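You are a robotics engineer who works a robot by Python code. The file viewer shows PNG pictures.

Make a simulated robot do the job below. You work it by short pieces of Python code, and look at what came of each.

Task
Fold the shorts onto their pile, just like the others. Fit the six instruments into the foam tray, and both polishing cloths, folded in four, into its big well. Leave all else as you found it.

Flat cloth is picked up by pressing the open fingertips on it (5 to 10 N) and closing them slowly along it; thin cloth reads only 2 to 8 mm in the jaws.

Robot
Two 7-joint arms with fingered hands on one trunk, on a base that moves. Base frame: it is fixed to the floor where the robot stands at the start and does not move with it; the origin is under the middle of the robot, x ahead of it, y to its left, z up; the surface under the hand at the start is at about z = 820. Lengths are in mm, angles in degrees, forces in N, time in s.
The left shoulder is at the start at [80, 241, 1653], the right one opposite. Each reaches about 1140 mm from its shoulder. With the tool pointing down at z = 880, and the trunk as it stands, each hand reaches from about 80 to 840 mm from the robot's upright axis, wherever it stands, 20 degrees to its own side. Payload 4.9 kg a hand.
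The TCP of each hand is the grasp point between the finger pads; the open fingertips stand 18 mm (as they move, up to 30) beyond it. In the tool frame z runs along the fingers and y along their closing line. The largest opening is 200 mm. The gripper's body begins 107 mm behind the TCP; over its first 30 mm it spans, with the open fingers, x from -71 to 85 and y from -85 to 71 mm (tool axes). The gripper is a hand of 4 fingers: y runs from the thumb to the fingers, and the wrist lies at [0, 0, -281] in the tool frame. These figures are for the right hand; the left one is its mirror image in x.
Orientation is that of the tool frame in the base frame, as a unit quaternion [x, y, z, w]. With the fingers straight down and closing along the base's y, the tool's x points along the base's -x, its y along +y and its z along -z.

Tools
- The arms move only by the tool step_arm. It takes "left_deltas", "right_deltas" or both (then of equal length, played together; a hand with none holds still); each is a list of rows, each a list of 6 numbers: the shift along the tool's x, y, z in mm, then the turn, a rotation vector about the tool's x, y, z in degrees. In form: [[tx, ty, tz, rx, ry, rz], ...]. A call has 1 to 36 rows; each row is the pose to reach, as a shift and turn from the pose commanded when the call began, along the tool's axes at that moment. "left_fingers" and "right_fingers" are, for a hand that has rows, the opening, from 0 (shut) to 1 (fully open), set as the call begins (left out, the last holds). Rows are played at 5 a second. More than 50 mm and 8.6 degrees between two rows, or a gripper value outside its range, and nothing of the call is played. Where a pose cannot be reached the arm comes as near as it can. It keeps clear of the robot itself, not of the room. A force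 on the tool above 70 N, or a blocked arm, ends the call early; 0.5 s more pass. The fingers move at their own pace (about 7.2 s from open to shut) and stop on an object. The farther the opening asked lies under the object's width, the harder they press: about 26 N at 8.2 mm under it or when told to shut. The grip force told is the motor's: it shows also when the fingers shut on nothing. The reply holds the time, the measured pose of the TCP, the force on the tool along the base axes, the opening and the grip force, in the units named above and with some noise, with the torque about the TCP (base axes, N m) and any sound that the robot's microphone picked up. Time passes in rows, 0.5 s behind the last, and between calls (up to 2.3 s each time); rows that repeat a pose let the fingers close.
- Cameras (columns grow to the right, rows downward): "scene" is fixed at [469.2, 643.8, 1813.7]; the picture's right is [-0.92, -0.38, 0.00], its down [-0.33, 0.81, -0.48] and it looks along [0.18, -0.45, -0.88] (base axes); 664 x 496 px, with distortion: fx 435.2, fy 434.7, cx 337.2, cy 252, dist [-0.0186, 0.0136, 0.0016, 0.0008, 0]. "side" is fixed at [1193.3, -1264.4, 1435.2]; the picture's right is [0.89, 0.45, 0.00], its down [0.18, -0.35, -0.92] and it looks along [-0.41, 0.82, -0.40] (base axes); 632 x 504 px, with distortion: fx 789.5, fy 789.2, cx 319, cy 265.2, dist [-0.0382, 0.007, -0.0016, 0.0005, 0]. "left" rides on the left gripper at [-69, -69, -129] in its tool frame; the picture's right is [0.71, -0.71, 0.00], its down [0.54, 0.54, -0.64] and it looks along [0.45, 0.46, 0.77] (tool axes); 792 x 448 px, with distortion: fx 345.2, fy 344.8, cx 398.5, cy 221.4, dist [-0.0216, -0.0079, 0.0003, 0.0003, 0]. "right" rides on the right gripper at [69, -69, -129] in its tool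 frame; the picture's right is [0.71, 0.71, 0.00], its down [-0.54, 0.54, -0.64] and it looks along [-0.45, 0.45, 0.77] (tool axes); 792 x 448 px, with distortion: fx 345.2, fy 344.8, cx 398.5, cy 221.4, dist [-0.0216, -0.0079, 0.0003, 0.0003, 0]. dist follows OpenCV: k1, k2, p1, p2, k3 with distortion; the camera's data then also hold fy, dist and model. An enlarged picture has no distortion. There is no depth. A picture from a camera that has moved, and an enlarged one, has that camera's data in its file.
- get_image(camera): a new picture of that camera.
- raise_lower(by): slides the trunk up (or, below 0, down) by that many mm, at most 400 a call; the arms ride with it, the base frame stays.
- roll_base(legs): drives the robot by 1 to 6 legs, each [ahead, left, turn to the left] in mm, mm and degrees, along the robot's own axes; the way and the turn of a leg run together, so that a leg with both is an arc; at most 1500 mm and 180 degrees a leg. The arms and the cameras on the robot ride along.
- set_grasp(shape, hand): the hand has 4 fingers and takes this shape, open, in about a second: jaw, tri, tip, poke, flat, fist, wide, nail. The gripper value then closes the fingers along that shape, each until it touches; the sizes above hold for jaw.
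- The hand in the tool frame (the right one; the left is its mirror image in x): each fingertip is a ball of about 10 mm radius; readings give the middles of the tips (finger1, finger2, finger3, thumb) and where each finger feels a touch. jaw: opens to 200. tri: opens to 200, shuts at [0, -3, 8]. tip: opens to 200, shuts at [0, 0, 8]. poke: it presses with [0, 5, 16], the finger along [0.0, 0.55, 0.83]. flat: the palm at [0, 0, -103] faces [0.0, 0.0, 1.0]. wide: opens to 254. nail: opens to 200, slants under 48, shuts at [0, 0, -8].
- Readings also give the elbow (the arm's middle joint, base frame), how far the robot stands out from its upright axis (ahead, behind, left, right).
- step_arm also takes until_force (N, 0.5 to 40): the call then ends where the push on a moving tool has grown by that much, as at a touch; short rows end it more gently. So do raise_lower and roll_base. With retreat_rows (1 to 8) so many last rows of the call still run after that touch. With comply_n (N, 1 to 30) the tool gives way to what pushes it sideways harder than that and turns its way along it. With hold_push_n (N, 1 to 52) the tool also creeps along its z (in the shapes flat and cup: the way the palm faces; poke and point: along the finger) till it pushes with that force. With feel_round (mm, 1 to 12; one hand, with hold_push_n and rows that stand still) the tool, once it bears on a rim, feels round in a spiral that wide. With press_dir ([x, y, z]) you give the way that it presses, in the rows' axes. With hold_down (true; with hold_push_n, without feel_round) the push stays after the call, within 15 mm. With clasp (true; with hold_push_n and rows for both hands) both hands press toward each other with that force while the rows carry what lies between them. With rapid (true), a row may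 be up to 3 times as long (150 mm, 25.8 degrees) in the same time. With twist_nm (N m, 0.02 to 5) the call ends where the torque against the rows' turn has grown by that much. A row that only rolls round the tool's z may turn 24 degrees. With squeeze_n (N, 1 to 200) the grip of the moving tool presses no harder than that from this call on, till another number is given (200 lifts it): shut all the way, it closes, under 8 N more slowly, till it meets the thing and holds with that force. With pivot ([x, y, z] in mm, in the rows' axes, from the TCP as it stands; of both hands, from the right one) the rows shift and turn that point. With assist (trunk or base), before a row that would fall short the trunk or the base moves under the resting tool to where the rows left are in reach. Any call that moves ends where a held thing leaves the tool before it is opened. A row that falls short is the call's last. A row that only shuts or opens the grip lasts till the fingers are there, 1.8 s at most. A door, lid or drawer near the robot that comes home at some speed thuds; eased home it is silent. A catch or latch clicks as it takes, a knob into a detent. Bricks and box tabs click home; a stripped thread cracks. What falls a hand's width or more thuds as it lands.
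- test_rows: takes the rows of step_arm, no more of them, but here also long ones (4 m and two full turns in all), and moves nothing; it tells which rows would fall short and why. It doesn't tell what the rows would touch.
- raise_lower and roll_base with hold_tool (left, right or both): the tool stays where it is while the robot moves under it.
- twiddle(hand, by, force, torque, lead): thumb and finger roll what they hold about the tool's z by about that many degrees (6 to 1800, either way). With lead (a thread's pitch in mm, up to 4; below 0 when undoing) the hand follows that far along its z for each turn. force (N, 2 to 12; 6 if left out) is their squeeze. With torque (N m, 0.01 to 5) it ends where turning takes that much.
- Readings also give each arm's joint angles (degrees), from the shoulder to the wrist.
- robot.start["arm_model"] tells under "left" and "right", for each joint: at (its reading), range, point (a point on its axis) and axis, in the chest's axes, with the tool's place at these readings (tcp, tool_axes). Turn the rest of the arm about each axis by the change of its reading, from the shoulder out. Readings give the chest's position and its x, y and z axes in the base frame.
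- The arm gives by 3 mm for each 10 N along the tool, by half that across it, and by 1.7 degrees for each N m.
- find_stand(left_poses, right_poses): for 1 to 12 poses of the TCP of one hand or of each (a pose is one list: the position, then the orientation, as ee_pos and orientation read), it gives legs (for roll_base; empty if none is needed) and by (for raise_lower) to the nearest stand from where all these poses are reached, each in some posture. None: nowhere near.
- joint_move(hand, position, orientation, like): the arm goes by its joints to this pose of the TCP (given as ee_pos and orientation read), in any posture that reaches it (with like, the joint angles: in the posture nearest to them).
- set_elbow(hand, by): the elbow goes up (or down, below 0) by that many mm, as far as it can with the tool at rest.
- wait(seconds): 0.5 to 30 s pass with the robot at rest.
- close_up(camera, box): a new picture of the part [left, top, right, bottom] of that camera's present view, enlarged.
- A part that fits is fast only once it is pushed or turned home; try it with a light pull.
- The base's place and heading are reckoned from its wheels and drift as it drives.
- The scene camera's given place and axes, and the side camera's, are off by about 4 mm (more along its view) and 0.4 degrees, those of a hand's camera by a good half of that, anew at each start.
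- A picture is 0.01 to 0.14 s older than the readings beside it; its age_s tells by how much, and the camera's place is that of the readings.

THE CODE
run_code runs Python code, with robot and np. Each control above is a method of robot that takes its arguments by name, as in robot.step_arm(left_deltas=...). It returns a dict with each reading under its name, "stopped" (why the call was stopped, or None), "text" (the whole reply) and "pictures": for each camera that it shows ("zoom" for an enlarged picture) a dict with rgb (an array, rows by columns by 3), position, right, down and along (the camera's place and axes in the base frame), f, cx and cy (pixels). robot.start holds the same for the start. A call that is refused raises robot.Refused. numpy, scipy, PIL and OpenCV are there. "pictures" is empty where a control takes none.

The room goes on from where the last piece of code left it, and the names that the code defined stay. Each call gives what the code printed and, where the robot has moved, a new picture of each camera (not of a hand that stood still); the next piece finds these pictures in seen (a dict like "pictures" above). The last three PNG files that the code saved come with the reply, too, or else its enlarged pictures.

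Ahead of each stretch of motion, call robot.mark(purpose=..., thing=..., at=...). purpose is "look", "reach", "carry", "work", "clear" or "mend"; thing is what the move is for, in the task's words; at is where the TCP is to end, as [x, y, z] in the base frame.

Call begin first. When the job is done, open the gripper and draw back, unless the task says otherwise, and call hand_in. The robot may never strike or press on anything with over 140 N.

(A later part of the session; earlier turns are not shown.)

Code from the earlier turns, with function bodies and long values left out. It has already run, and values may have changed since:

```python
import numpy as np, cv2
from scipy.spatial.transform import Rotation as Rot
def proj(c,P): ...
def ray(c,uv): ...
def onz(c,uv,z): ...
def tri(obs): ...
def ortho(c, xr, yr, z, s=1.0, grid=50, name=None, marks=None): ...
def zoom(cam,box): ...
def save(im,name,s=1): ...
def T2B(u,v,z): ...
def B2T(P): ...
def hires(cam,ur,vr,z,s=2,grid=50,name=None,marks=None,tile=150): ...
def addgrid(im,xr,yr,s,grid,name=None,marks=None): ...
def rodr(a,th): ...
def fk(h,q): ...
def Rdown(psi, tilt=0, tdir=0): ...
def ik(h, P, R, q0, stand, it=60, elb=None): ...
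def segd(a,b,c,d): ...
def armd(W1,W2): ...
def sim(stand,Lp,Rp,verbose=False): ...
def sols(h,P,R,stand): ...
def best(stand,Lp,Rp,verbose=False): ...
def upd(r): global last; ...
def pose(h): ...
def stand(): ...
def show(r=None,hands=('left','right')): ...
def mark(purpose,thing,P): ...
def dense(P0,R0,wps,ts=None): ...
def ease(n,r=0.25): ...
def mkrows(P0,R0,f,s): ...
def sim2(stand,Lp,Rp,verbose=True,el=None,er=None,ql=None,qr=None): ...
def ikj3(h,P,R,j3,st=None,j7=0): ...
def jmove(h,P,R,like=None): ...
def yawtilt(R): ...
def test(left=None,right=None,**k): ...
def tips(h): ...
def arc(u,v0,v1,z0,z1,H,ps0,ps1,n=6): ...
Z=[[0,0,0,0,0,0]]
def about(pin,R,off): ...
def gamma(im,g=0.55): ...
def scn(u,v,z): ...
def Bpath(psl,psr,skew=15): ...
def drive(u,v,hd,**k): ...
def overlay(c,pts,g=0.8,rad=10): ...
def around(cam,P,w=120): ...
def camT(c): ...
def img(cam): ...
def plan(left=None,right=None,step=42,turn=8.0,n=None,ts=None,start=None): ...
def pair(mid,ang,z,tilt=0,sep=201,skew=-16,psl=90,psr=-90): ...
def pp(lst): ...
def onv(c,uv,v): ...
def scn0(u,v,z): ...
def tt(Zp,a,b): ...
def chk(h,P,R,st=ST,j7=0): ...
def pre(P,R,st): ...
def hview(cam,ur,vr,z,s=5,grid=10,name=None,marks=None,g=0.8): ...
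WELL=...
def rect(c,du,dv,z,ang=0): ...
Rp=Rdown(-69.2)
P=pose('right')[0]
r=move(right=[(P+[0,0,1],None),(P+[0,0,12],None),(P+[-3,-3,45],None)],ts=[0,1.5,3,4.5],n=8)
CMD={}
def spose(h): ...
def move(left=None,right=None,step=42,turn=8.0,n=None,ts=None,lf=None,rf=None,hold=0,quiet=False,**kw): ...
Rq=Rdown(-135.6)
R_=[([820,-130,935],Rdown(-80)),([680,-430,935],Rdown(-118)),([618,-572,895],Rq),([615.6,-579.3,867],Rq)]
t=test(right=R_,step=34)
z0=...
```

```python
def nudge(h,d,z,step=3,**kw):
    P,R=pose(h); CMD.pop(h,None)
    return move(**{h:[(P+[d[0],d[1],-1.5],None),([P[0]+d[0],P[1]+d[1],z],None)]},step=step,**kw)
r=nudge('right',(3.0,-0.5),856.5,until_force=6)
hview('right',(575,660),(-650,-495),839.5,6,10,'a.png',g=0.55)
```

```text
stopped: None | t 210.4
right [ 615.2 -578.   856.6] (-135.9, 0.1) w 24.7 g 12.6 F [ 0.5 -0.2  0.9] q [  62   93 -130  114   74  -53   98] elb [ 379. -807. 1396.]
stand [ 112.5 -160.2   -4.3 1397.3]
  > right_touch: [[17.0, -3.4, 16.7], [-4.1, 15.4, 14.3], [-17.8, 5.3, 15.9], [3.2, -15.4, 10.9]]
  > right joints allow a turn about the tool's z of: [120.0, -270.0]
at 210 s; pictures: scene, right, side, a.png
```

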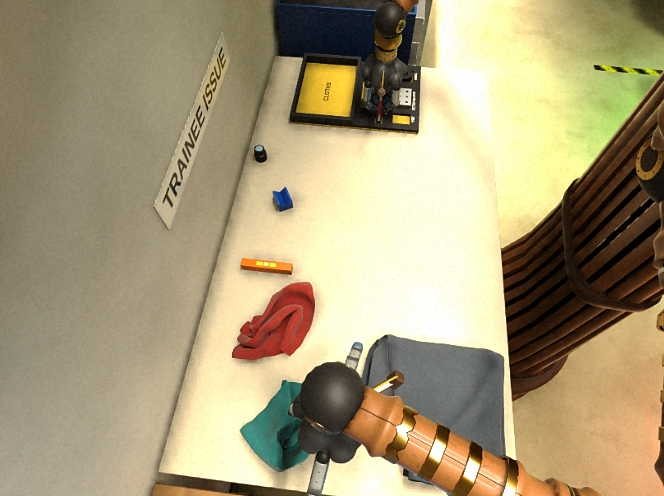

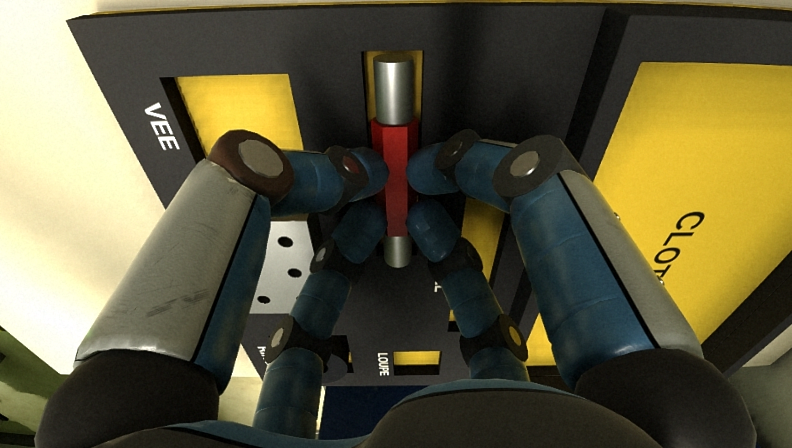

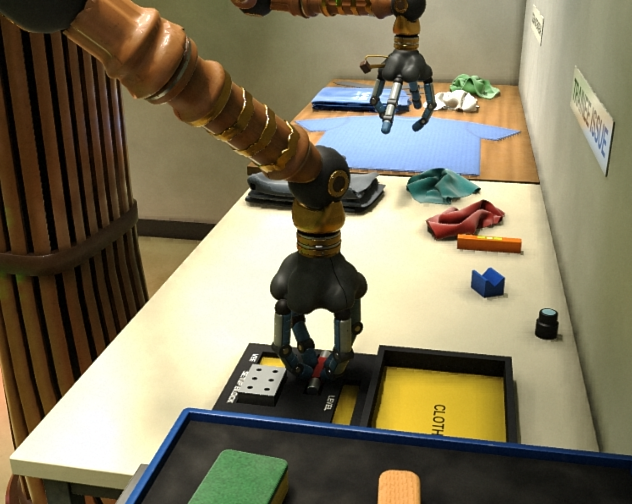

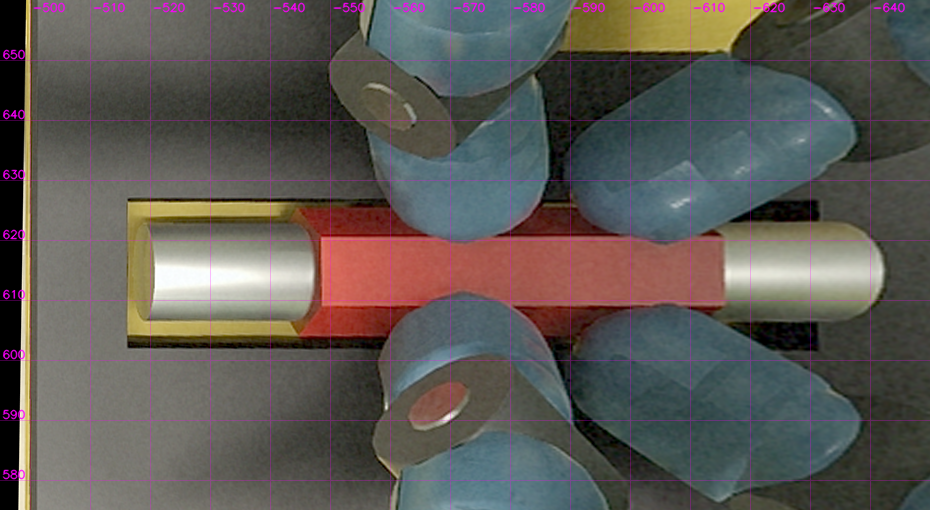

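```python
mark('clear','plug gauge',[615,-578,900])
P=pose('right')[0]
move(right=[(P+[0,0,0.3],None),(P+[0,0,4],None),(P+[0,3,45],None)],ts=[0,3,4,7],n=7,rf=0.2)
hview('right',(575,660),(-650,-495),840,6,10,'a.png',g=0.55)
mark('reach','level',[863.2,8.7,850.5])
Rl_=Rdown(-90)
R_=[([660,-480,950],Rdown(-126)),([800,-150,950],Rdown(-100)),([858,4,905],Rl_)]
t=test(right=R_,step=38)
if 'short' not in t['text']:
    move(right=R_,step=38,rf=0.73)
    hview('right',(780,950),(-40,60),847,6,10,'b.png',marks=tips('right'))
```

```text
stopped: None | t 213.0
right [ 614.5 -574.2  901.7] (-136.0, 0.1) w 41.0 g 0.1 F [ 0.9  1.5 -1.5] q [  63   98 -127  118   78  -54   98] elb [ 374. -808. 1432.]
stand [ 112.5 -160.2   -4.3 1396.6]
  > right joints allow a turn about the tool's z of: [80.0, -270.0]
21 rows; every row is in reach
stopped: None | t 218.3
right [857.9   4.3 905.1] (-90.2, 0.2) w 142.5 g 0.1 F [ 2.  -0.4  0.6] q [ -13   82 -109   49   96  -71   57] elb [ 605. -305. 1321.]
stand [ 112.5 -160.2   -4.3 1395.2]
  > right joints allow a turn about the tool's z of: [120.0, -220.0]
at 218 s; pictures: scene, right, side, a.png, b.png
```

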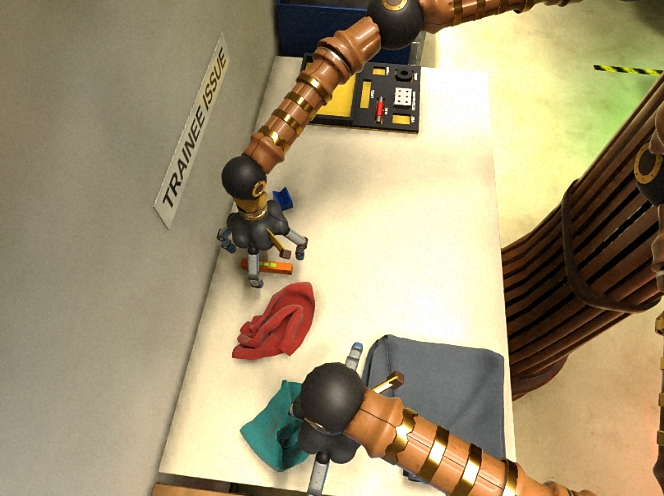

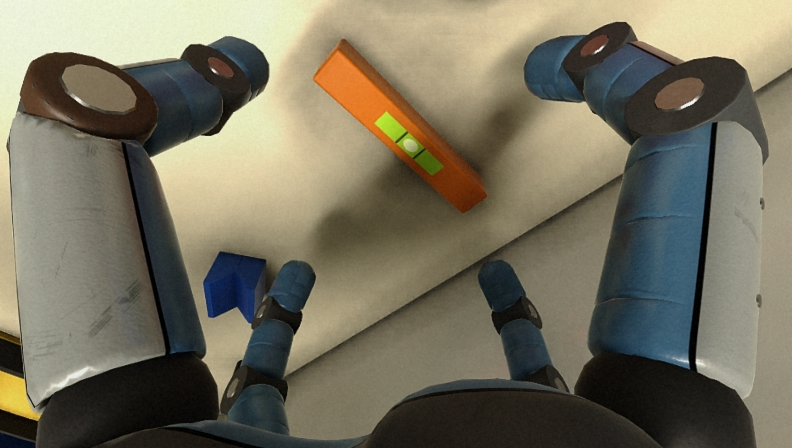

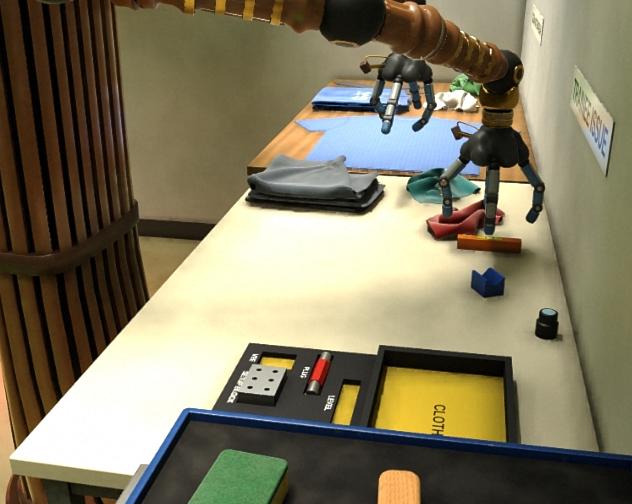

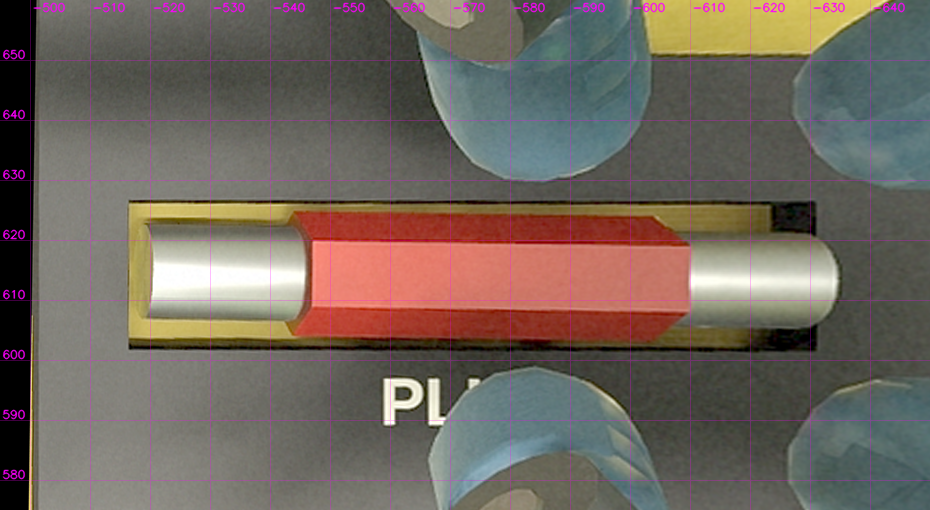

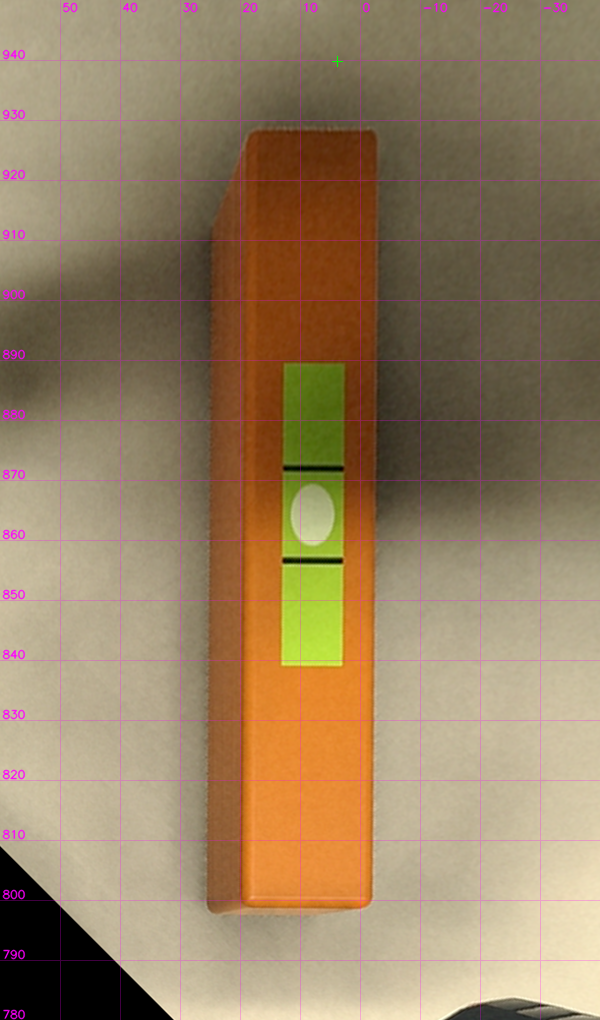

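```python
Rl_=Rdown(-90.2)
move(right=[([863.6,8.3,882],Rl_),([863.6,8.3,850],Rl_)],step=10)
print(tips('right').round(1))
r=upd(robot.step_arm(right_deltas=Z*8,right_fingers=0.595,squeeze_n=15)); show(r,('right',))
print(tips('right').round(1))
hview('right',(780,950),(-40,60),847,5,10,'b.png',marks=tips('right'))
```

```text
stopped: None | t 220.0
right [863.8   9.2 850.3] (-90.2, 0.3) w 142.5 g 0.0 F [-0.2  0.6  0.1] q [ -18   76 -107   37   95  -69   52] elb [ 585. -270. 1279.]
stand [ 112.5 -160.2   -4.3 1395.3]
  > right joints allow a turn about the tool's z of: [120.0, -220.0]
[[863.5  91.6 842. ]
 [945.7   8.7 842.5]
 [864.4 -73.6 842.9]
 [780.2   9.4 842.5]]
stopped: None | t 222.5
right [863.9   9.1 850.7] (-90.2, 0.4) w 117.4 g 2.5 F [-0.4  0.4  0.7] q [ -18   76 -107   37   95  -69   52] elb [ 585. -270. 1279.]
stand [ 112.5 -160.2   -4.3 1395.3]
  > right_touch: [-, [0.0, 65.1, 8.0], -, [-0.3, -64.5, 8.1]]
  > right joints allow a turn about the tool's z of: [120.0, -220.0]
[[864.5  68.5 843.5]
 [936.8   8.7 842.8]
 [863.1 -51.4 844. ]
 [791.5  10.1 842.1]]
at 222 s; pictures: scene, right, side, b.png
```

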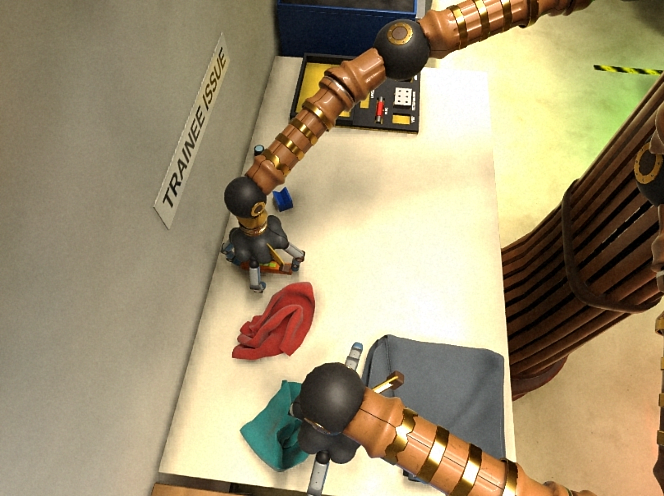

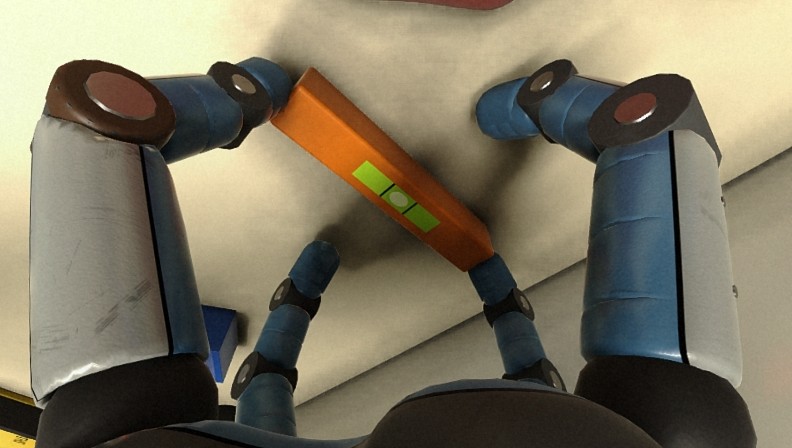

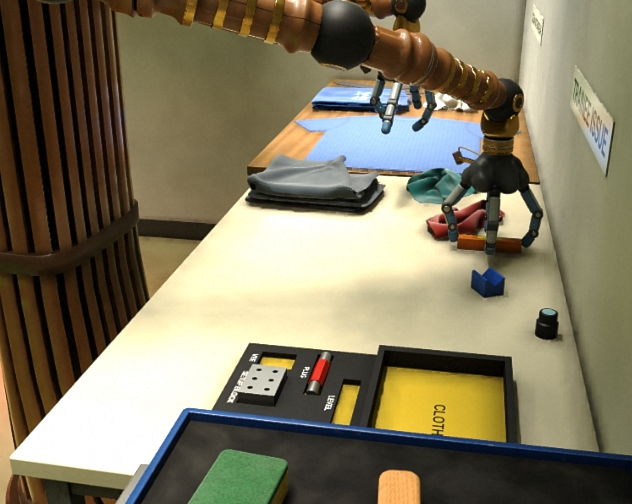

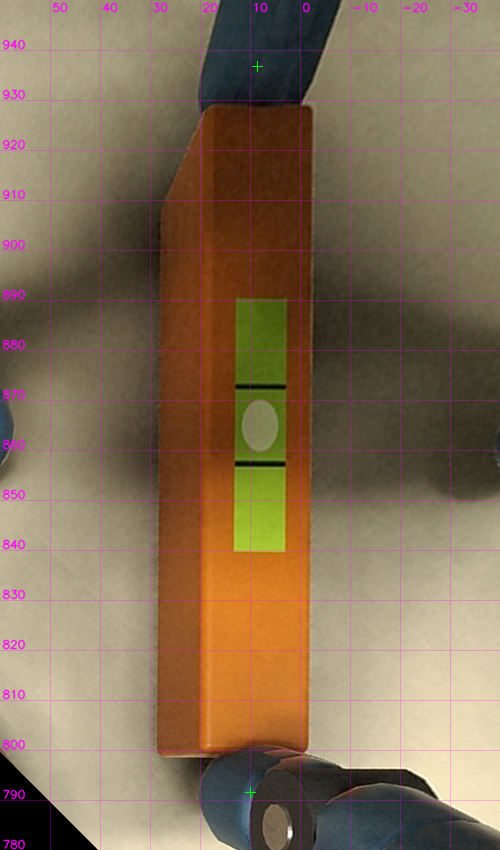

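```python
mark('carry','level',[666,-647,859])
P=spose('right')[0]
r=move(right=[(P+[0,0,0.3],None),(P+[0,0,5],None),(P+[-1,0,22],None)],ts=[0,3,5,7],n=8)
print(tips('right').round(1))
z0=pose('right')[0][2]
hview('right',(780,950),(-40,60),847+z0-850.7,5,10,'b.png',marks=tips('right'))
save(around('side',[864,8,860],130),'c.png',1.4)
```

```text
stopped: None | t 224.7
right [863.5   8.7 872.6] (-90.2, 0.2) w 120.1 g 2.8 F [ 2.1 -0.3 -2.3] q [ -16   79 -109   41   96  -69   54] elb [ 594. -282. 1297.]
stand [ 112.5 -160.2   -4.3 1395.5]
  > right_touch: [-, [0.4, 66.0, 8.9], -, [0.1, -64.3, 8.6]]
  > right joints allow a turn about the tool's z of: [120.0, -220.0]
[[863.6  73.8 864.4]
 [935.7   7.9 863.6]
 [863.5 -54.6 864.7]
 [791.1   9.7 864. ]]
at 225 s; pictures: scene, right, side, b.png, c.png
```

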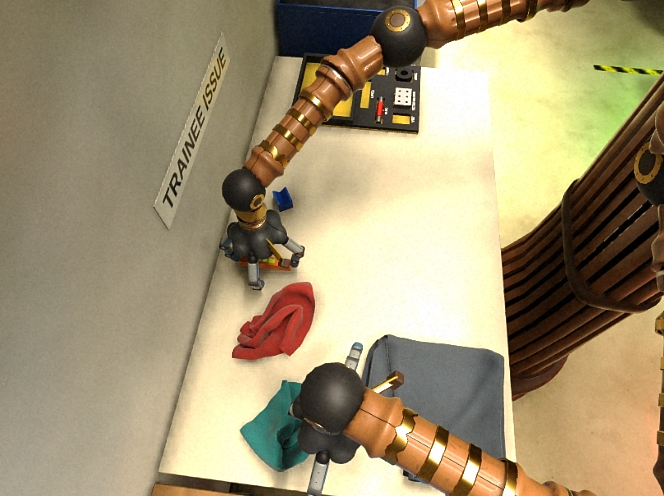

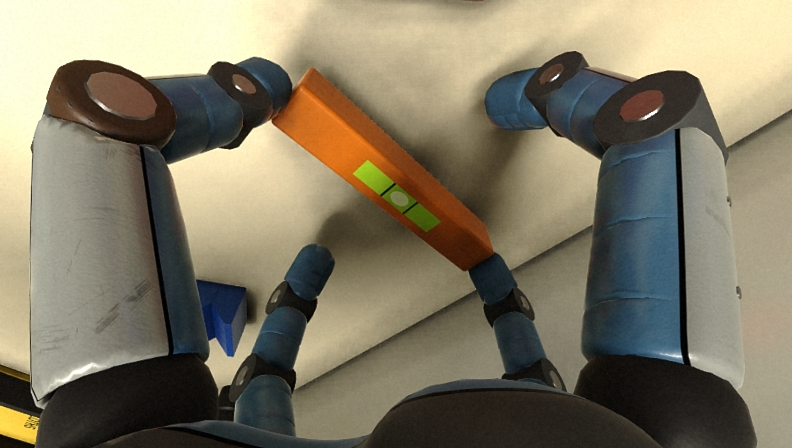

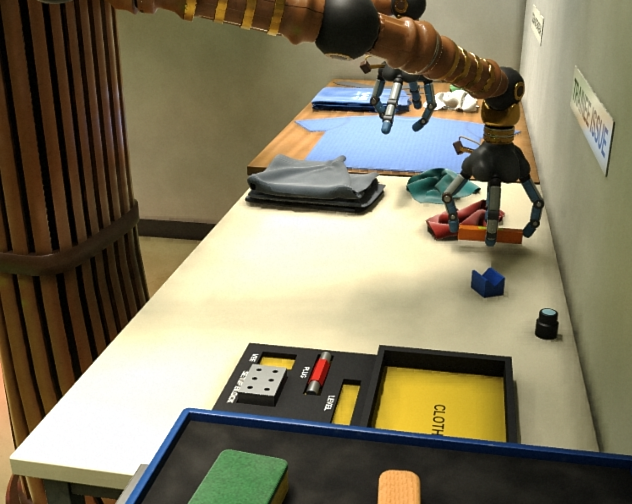

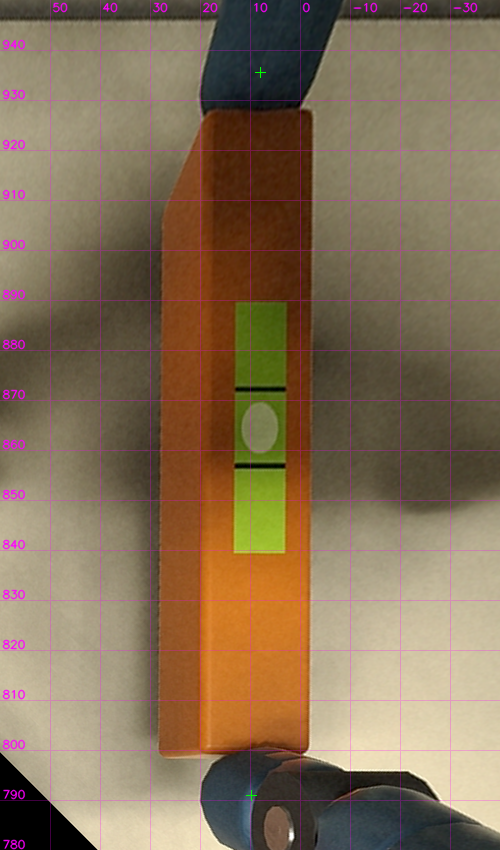

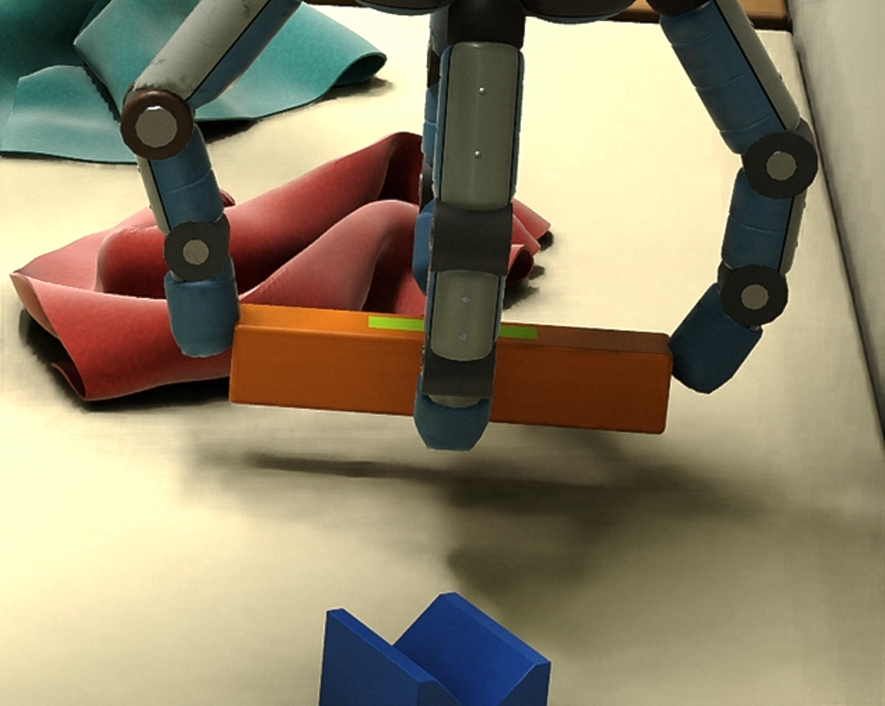

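```python
Rq=Rdown(0)
R_=[([850,-30,925],Rdown(-82)),([750,-330,945],Rdown(-42)),([672,-610,925],Rdown(-4)),([665.5,-646.5,895],Rq),([665.5,-646.5,875],Rq)]
t=test(right=R_,step=32)
if 'short' not in t['text']:
    move(right=R_,step=32)
    z0=pose('right')[0][2]
    hview('right',(630,705),(-730,-560),839.5,6,10,'a.png',g=0.55,marks=rect(WELL['level'],26,134,839))
    hview('right',(630,705),(-730,-560),z0-3.7,6,10,'b.png',g=0.7)
    save(gamma(around('side',[666,-646,850],110),0.7),'c.png',1.4); print(tips('right').round(1))
```

```text
31 rows; every row is in reach
stopped: None | t 232.2
right [ 665.9 -646.   875.4] (-0.3, 0.1) w 118.2 g 1.6 F [ 1.   1.3 -1.7] q [  64   95 -126  105   85  -53  -53] elb [ 373. -810. 1407.]
stand [ 112.5 -160.2   -4.3 1393.1]
  > right_touch: [-, [0.0, 65.3, 7.3], -, [-0.4, -64.8, 8.2]]
  > right joints allow a turn about the tool's z of: [230.0, -110.0]
[[ 604.8 -645.   868.5]
 [ 666.7 -573.6  867. ]
 [ 728.  -646.5  867.7]
 [ 664.8 -718.4  867. ]]
at 232 s; pictures: scene, right, side, a.png, b.png, c.png
```

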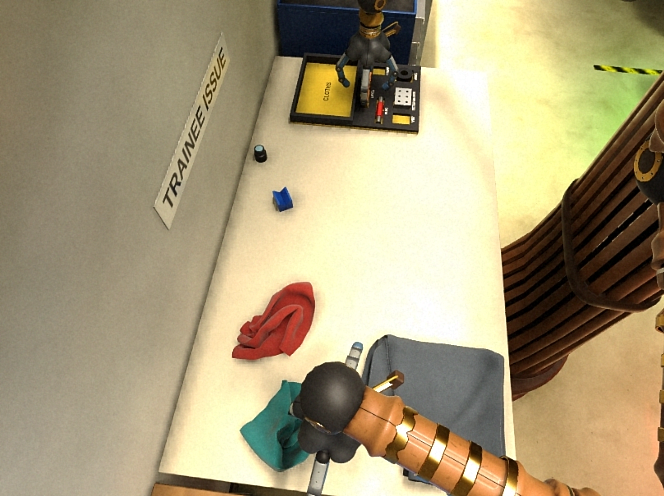

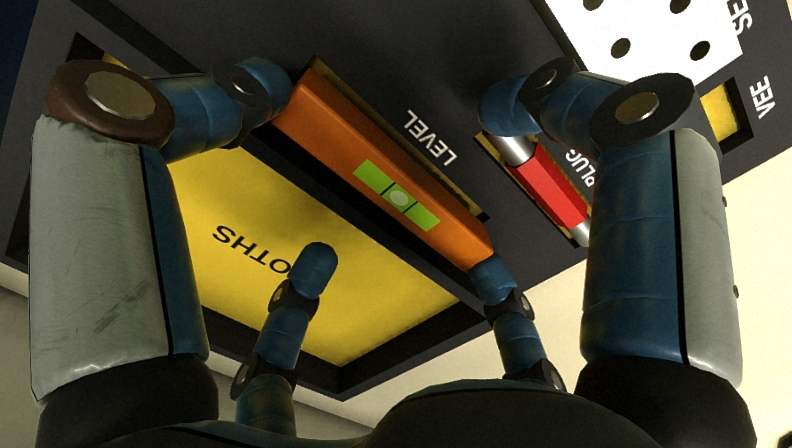

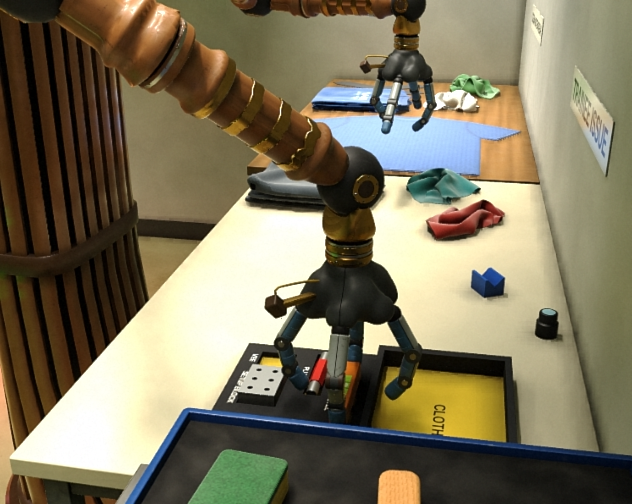

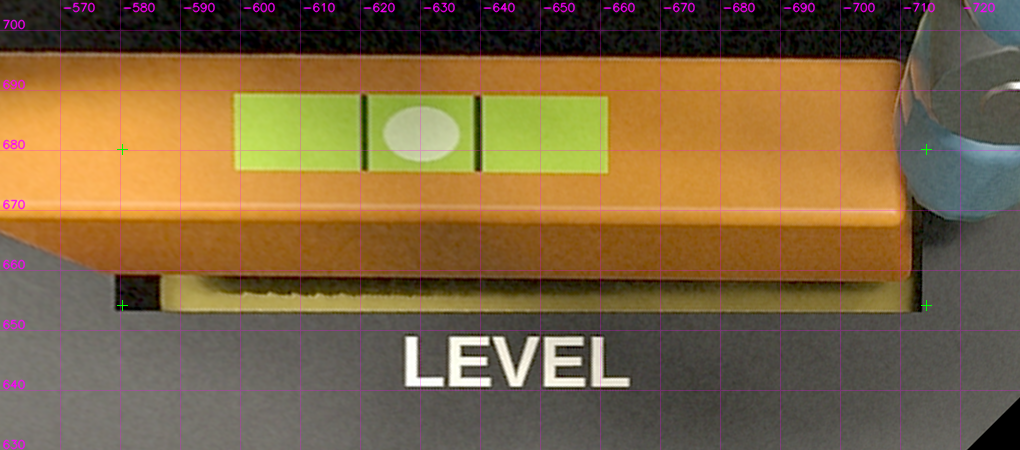

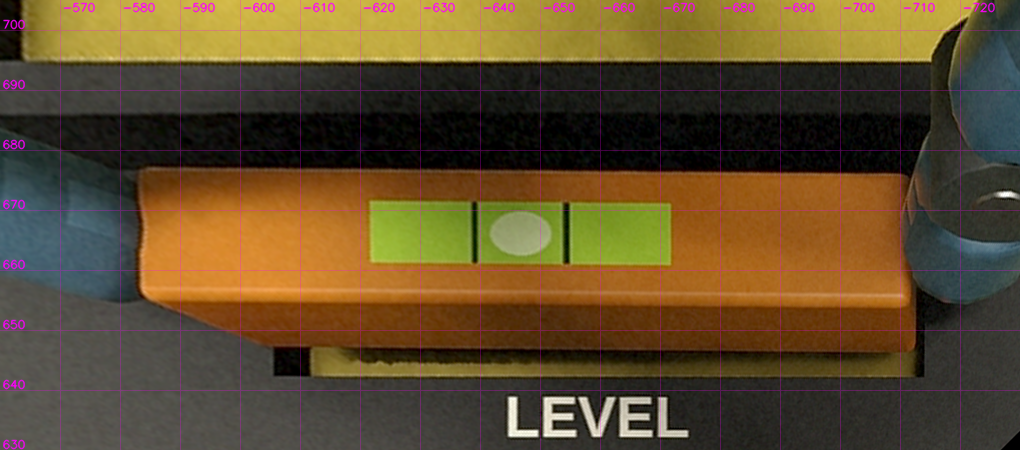

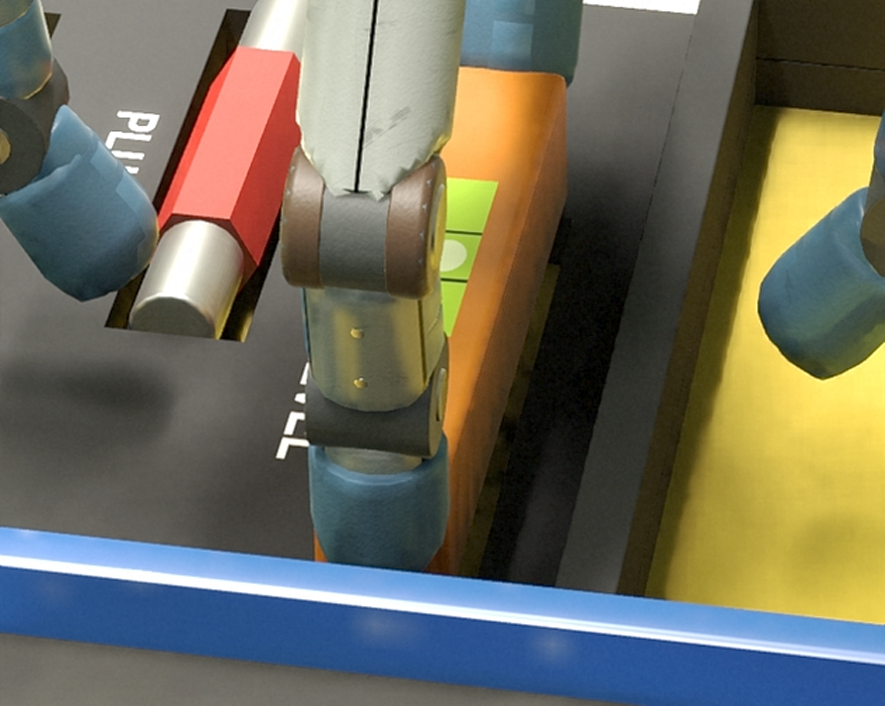

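```python
r=nudge('right',(-0.7,0.3),859,until_force=6)
hview('right',(630,705),(-730,-560),855.3,6,10,'a.png',g=0.6)
z0=pose('right')[0][2]
if z0<860.5:
    mark('clear','level',[665,-640,920])
    P=spose('right')[0]
    move(right=[(P+[0,0,0.3],None),(P+[0,0,4],None),(P+[0,0,50],None)],ts=[0,4,5,8],n=8,rf=0.675)
    hview('right',(630,705),(-730,-560),855.3,6,10,'b.png',g=0.6)
    save(gamma(around('side',[640,-620,850],150),0.7),'c.png',1.4)
```

```text
stopped: None | t 234.1
right [ 665.4 -645.2  859.2] (0.1, 0.1) w 117.8 g 2.6 F [1.7 0.1 0.9] q [  63   93 -127  104   84  -53  -53] elb [ 375. -810. 1394.]
stand [ 112.5 -160.2   -4.3 1393.1]
  > right_touch: [-, [0.1, 65.5, 8.6], -, [0.2, -64.7, 8.0]]
  > right joints allow a turn about the tool's z of: [230.0, -120.0]
stopped: None | t 237.0
right [ 664.9 -645.8  908.6] (-0.0, 0.1) w 134.5 g 0.0 F [1.2 0.2 0.5] q [  65   98 -124  107   87  -55  -54] elb [ 364. -813. 1429.]
stand [ 112.5 -160.2   -4.3 1393.7]
  > right joints allow a turn about the tool's z of: [230.0, -110.0]
at 237 s; pictures: scene, right, side, a.png, b.png, c.png
```

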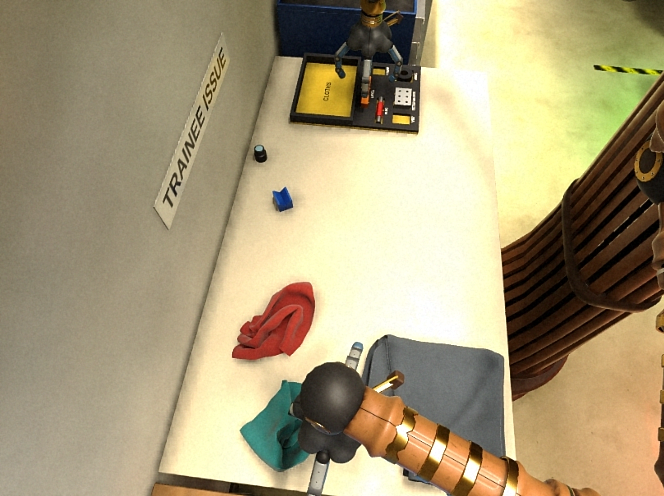

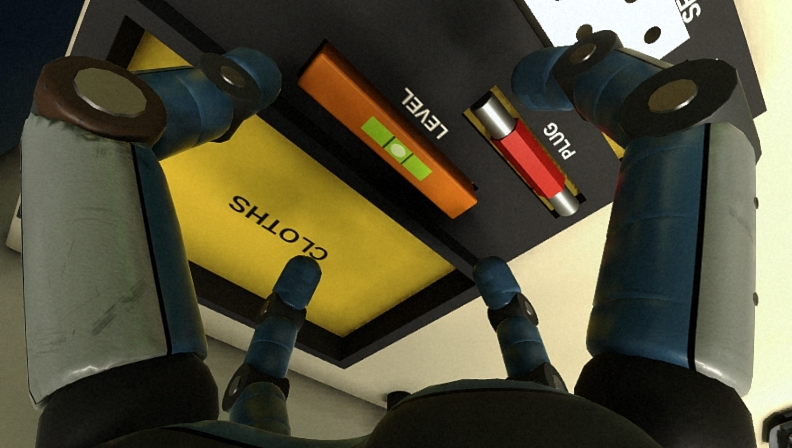

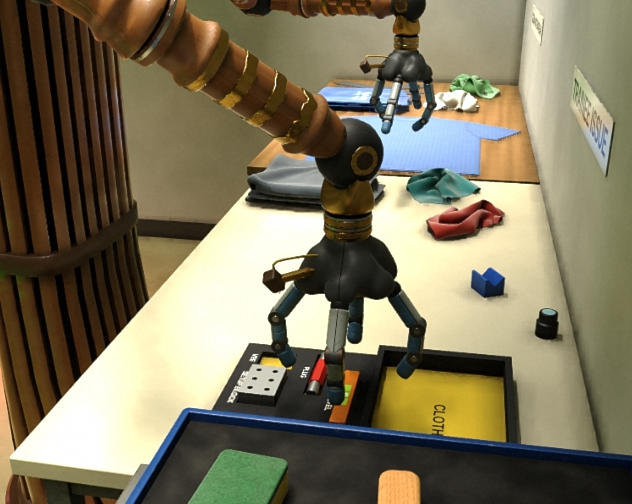

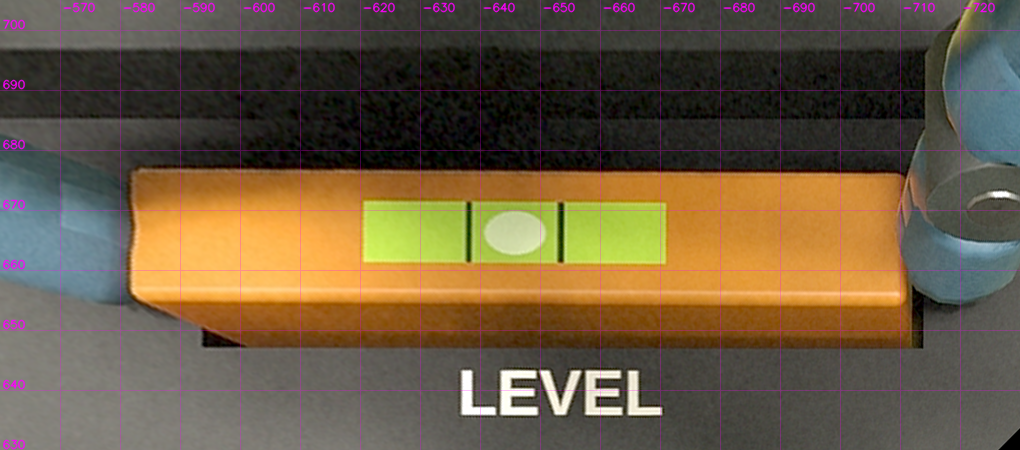

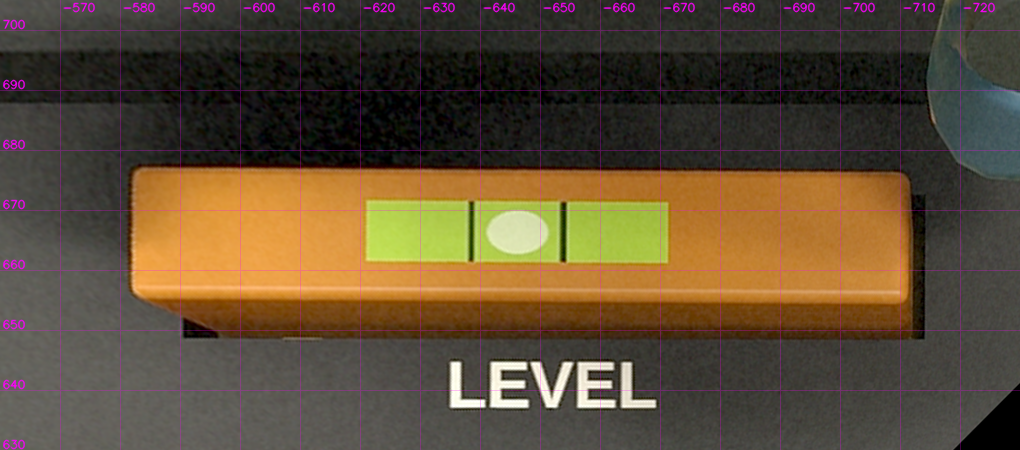

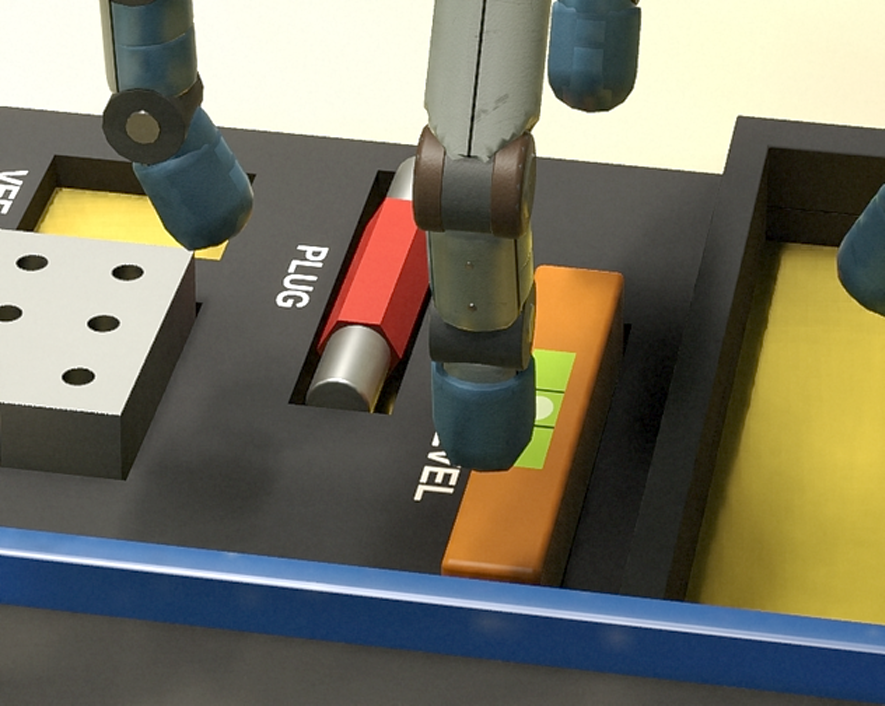

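```python
import inspect
print(pose('right'), pose('left'), stand())
a=img('scene'); b=img('side')
save(a['rgb'],'s1.png',2); save(b['rgb'],'s2.png',2)
```

```text
(array([ 664.85558858, -645.77527541,  908.6       ]), array([[-0.999998  ,  0.00026857,  0.00198107],
       [ 0.00026802,  0.99999993, -0.00027869],
       [-0.00198115, -0.00027816, -0.999998  ]])) (array([644.536931  , 388.80311802, 992.        ]), array([[ 0.18198602,  0.98327468, -0.00720985],
       [ 0.98330053, -0.18198902,  0.00024332],
       [-0.00107286, -0.00713373, -0.99997398]])) (np.float64(112.4967615259151), np.float64(-160.2147578913422), -4.300000000000001, 1393.7)
at 237 s; pictures: s1.png, s2.png
```

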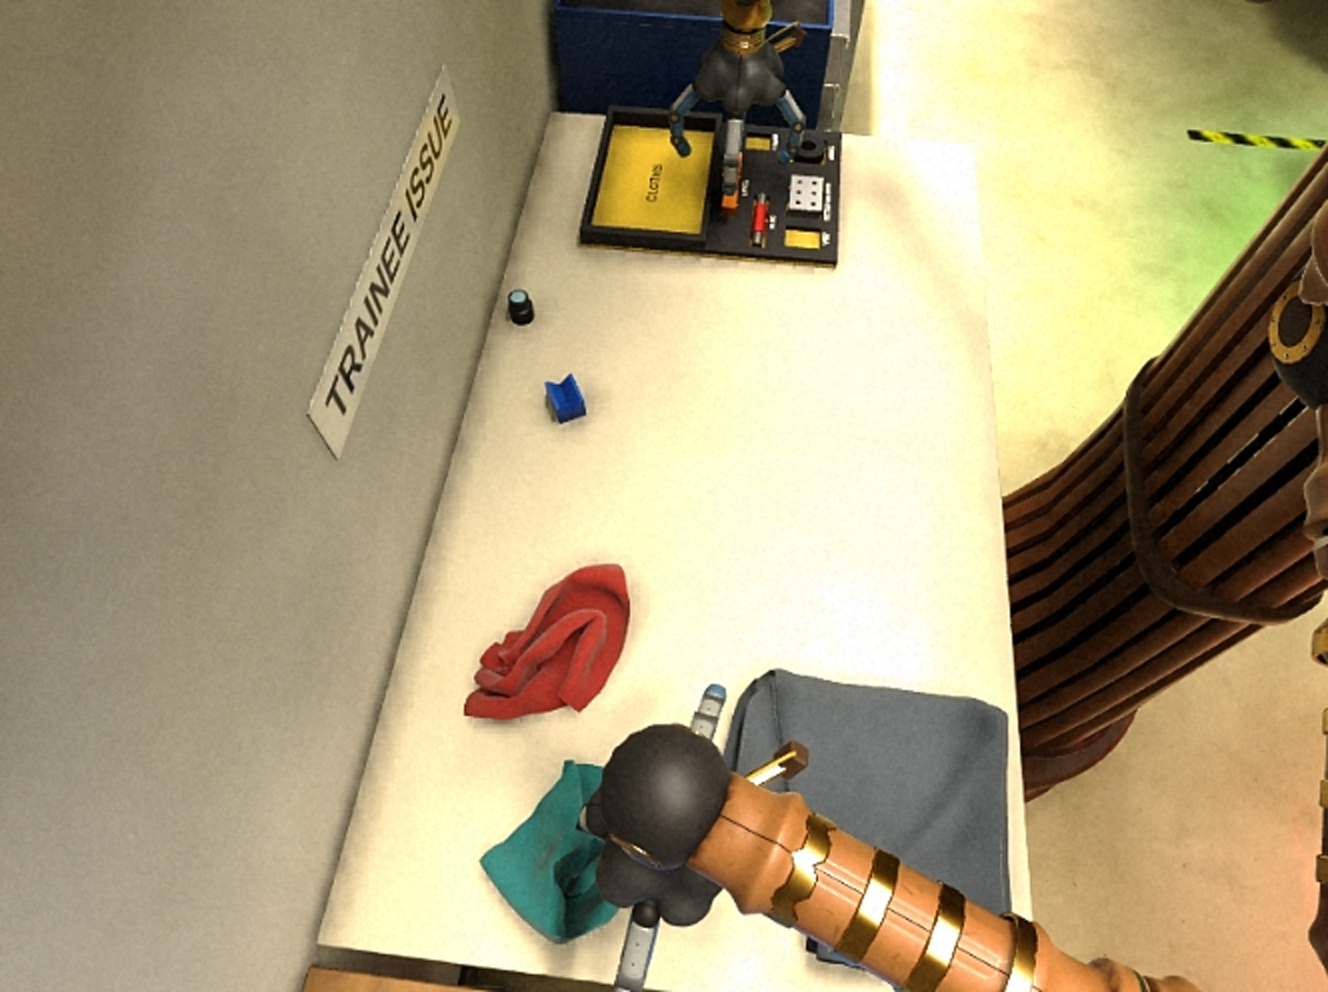

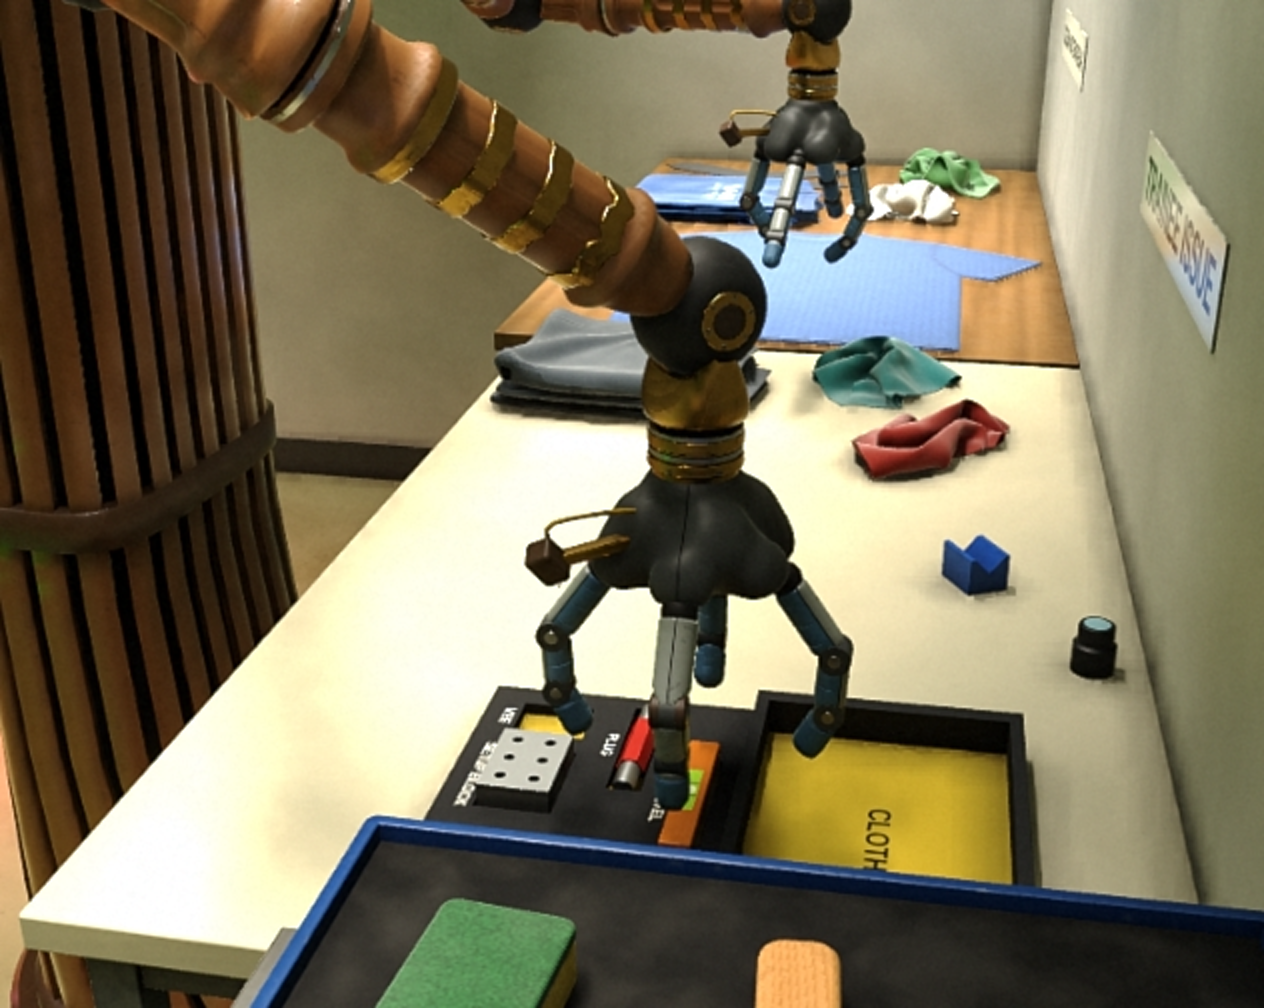

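```python
hires('scene',(800,920),(-260,-140),856,s=6,grid=10,name='v1.png')
z=around('side',(858,-201,840),w=40); save(z['rgb'] if isinstance(z,dict) else z,'v2.png',1)
for psi in (-60.5,29.5,-150.5):
    t=test(right=[(np.array([760,-420,960.]),Rdown(psi/2)),(np.array([858,-201,920.]),Rdown(psi)),(np.array([858,-201,859.]),Rdown(psi))])
    print(psi,t['text'][:400])
show()
```

```text
21 rows; every row is in reach
-60.5 every row is in reach
right fingertips at the last pose, as now bent (base frame): [[825.0, 97.0, 851.0], [935.0, 99.0, 851.0], [935.0, -11.0, 851.0], [826.0, -12.0, 851.0]]
21 rows; every row is in reach
29.5 every row is in reach
right fingertips at the last pose, as now bent (base frame): [[826.0, -12.0, 851.0], [824.0, 98.0, 851.0], [934.0, 98.0, 851.0], [935.0, -11.0, 851.0]]
24 rows; every row is in reach
-150.5 every row is in reach
right fingertips at the last pose, as now bent (base frame): [[934.0, 98.0, 851.0], [936.0, -11.0, 851.0], [826.0, -12.0, 851.0], [825.0, 97.0, 851.0]]
left [644.5 388.8 992. ] (-100.5, 0.4) w 50.2 g 0.1 F [-0.1 -1.1 -0.6] q [ 96  76 -95 112  75 -91  11] elb [ 245.  505. 1279.]
right [ 664.9 -645.8  908.6] (-0.0, 0.1) w 134.5 g 0.0 F [1.2 0.2 0.5] q [  65   98 -124  107   87  -55  -54] elb [ 364. -813. 1429.]
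stand [ 112.5 -160.2   -4.3 1393.7]
at 237 s; pictures: scene, side, v1.png, v2.png
```

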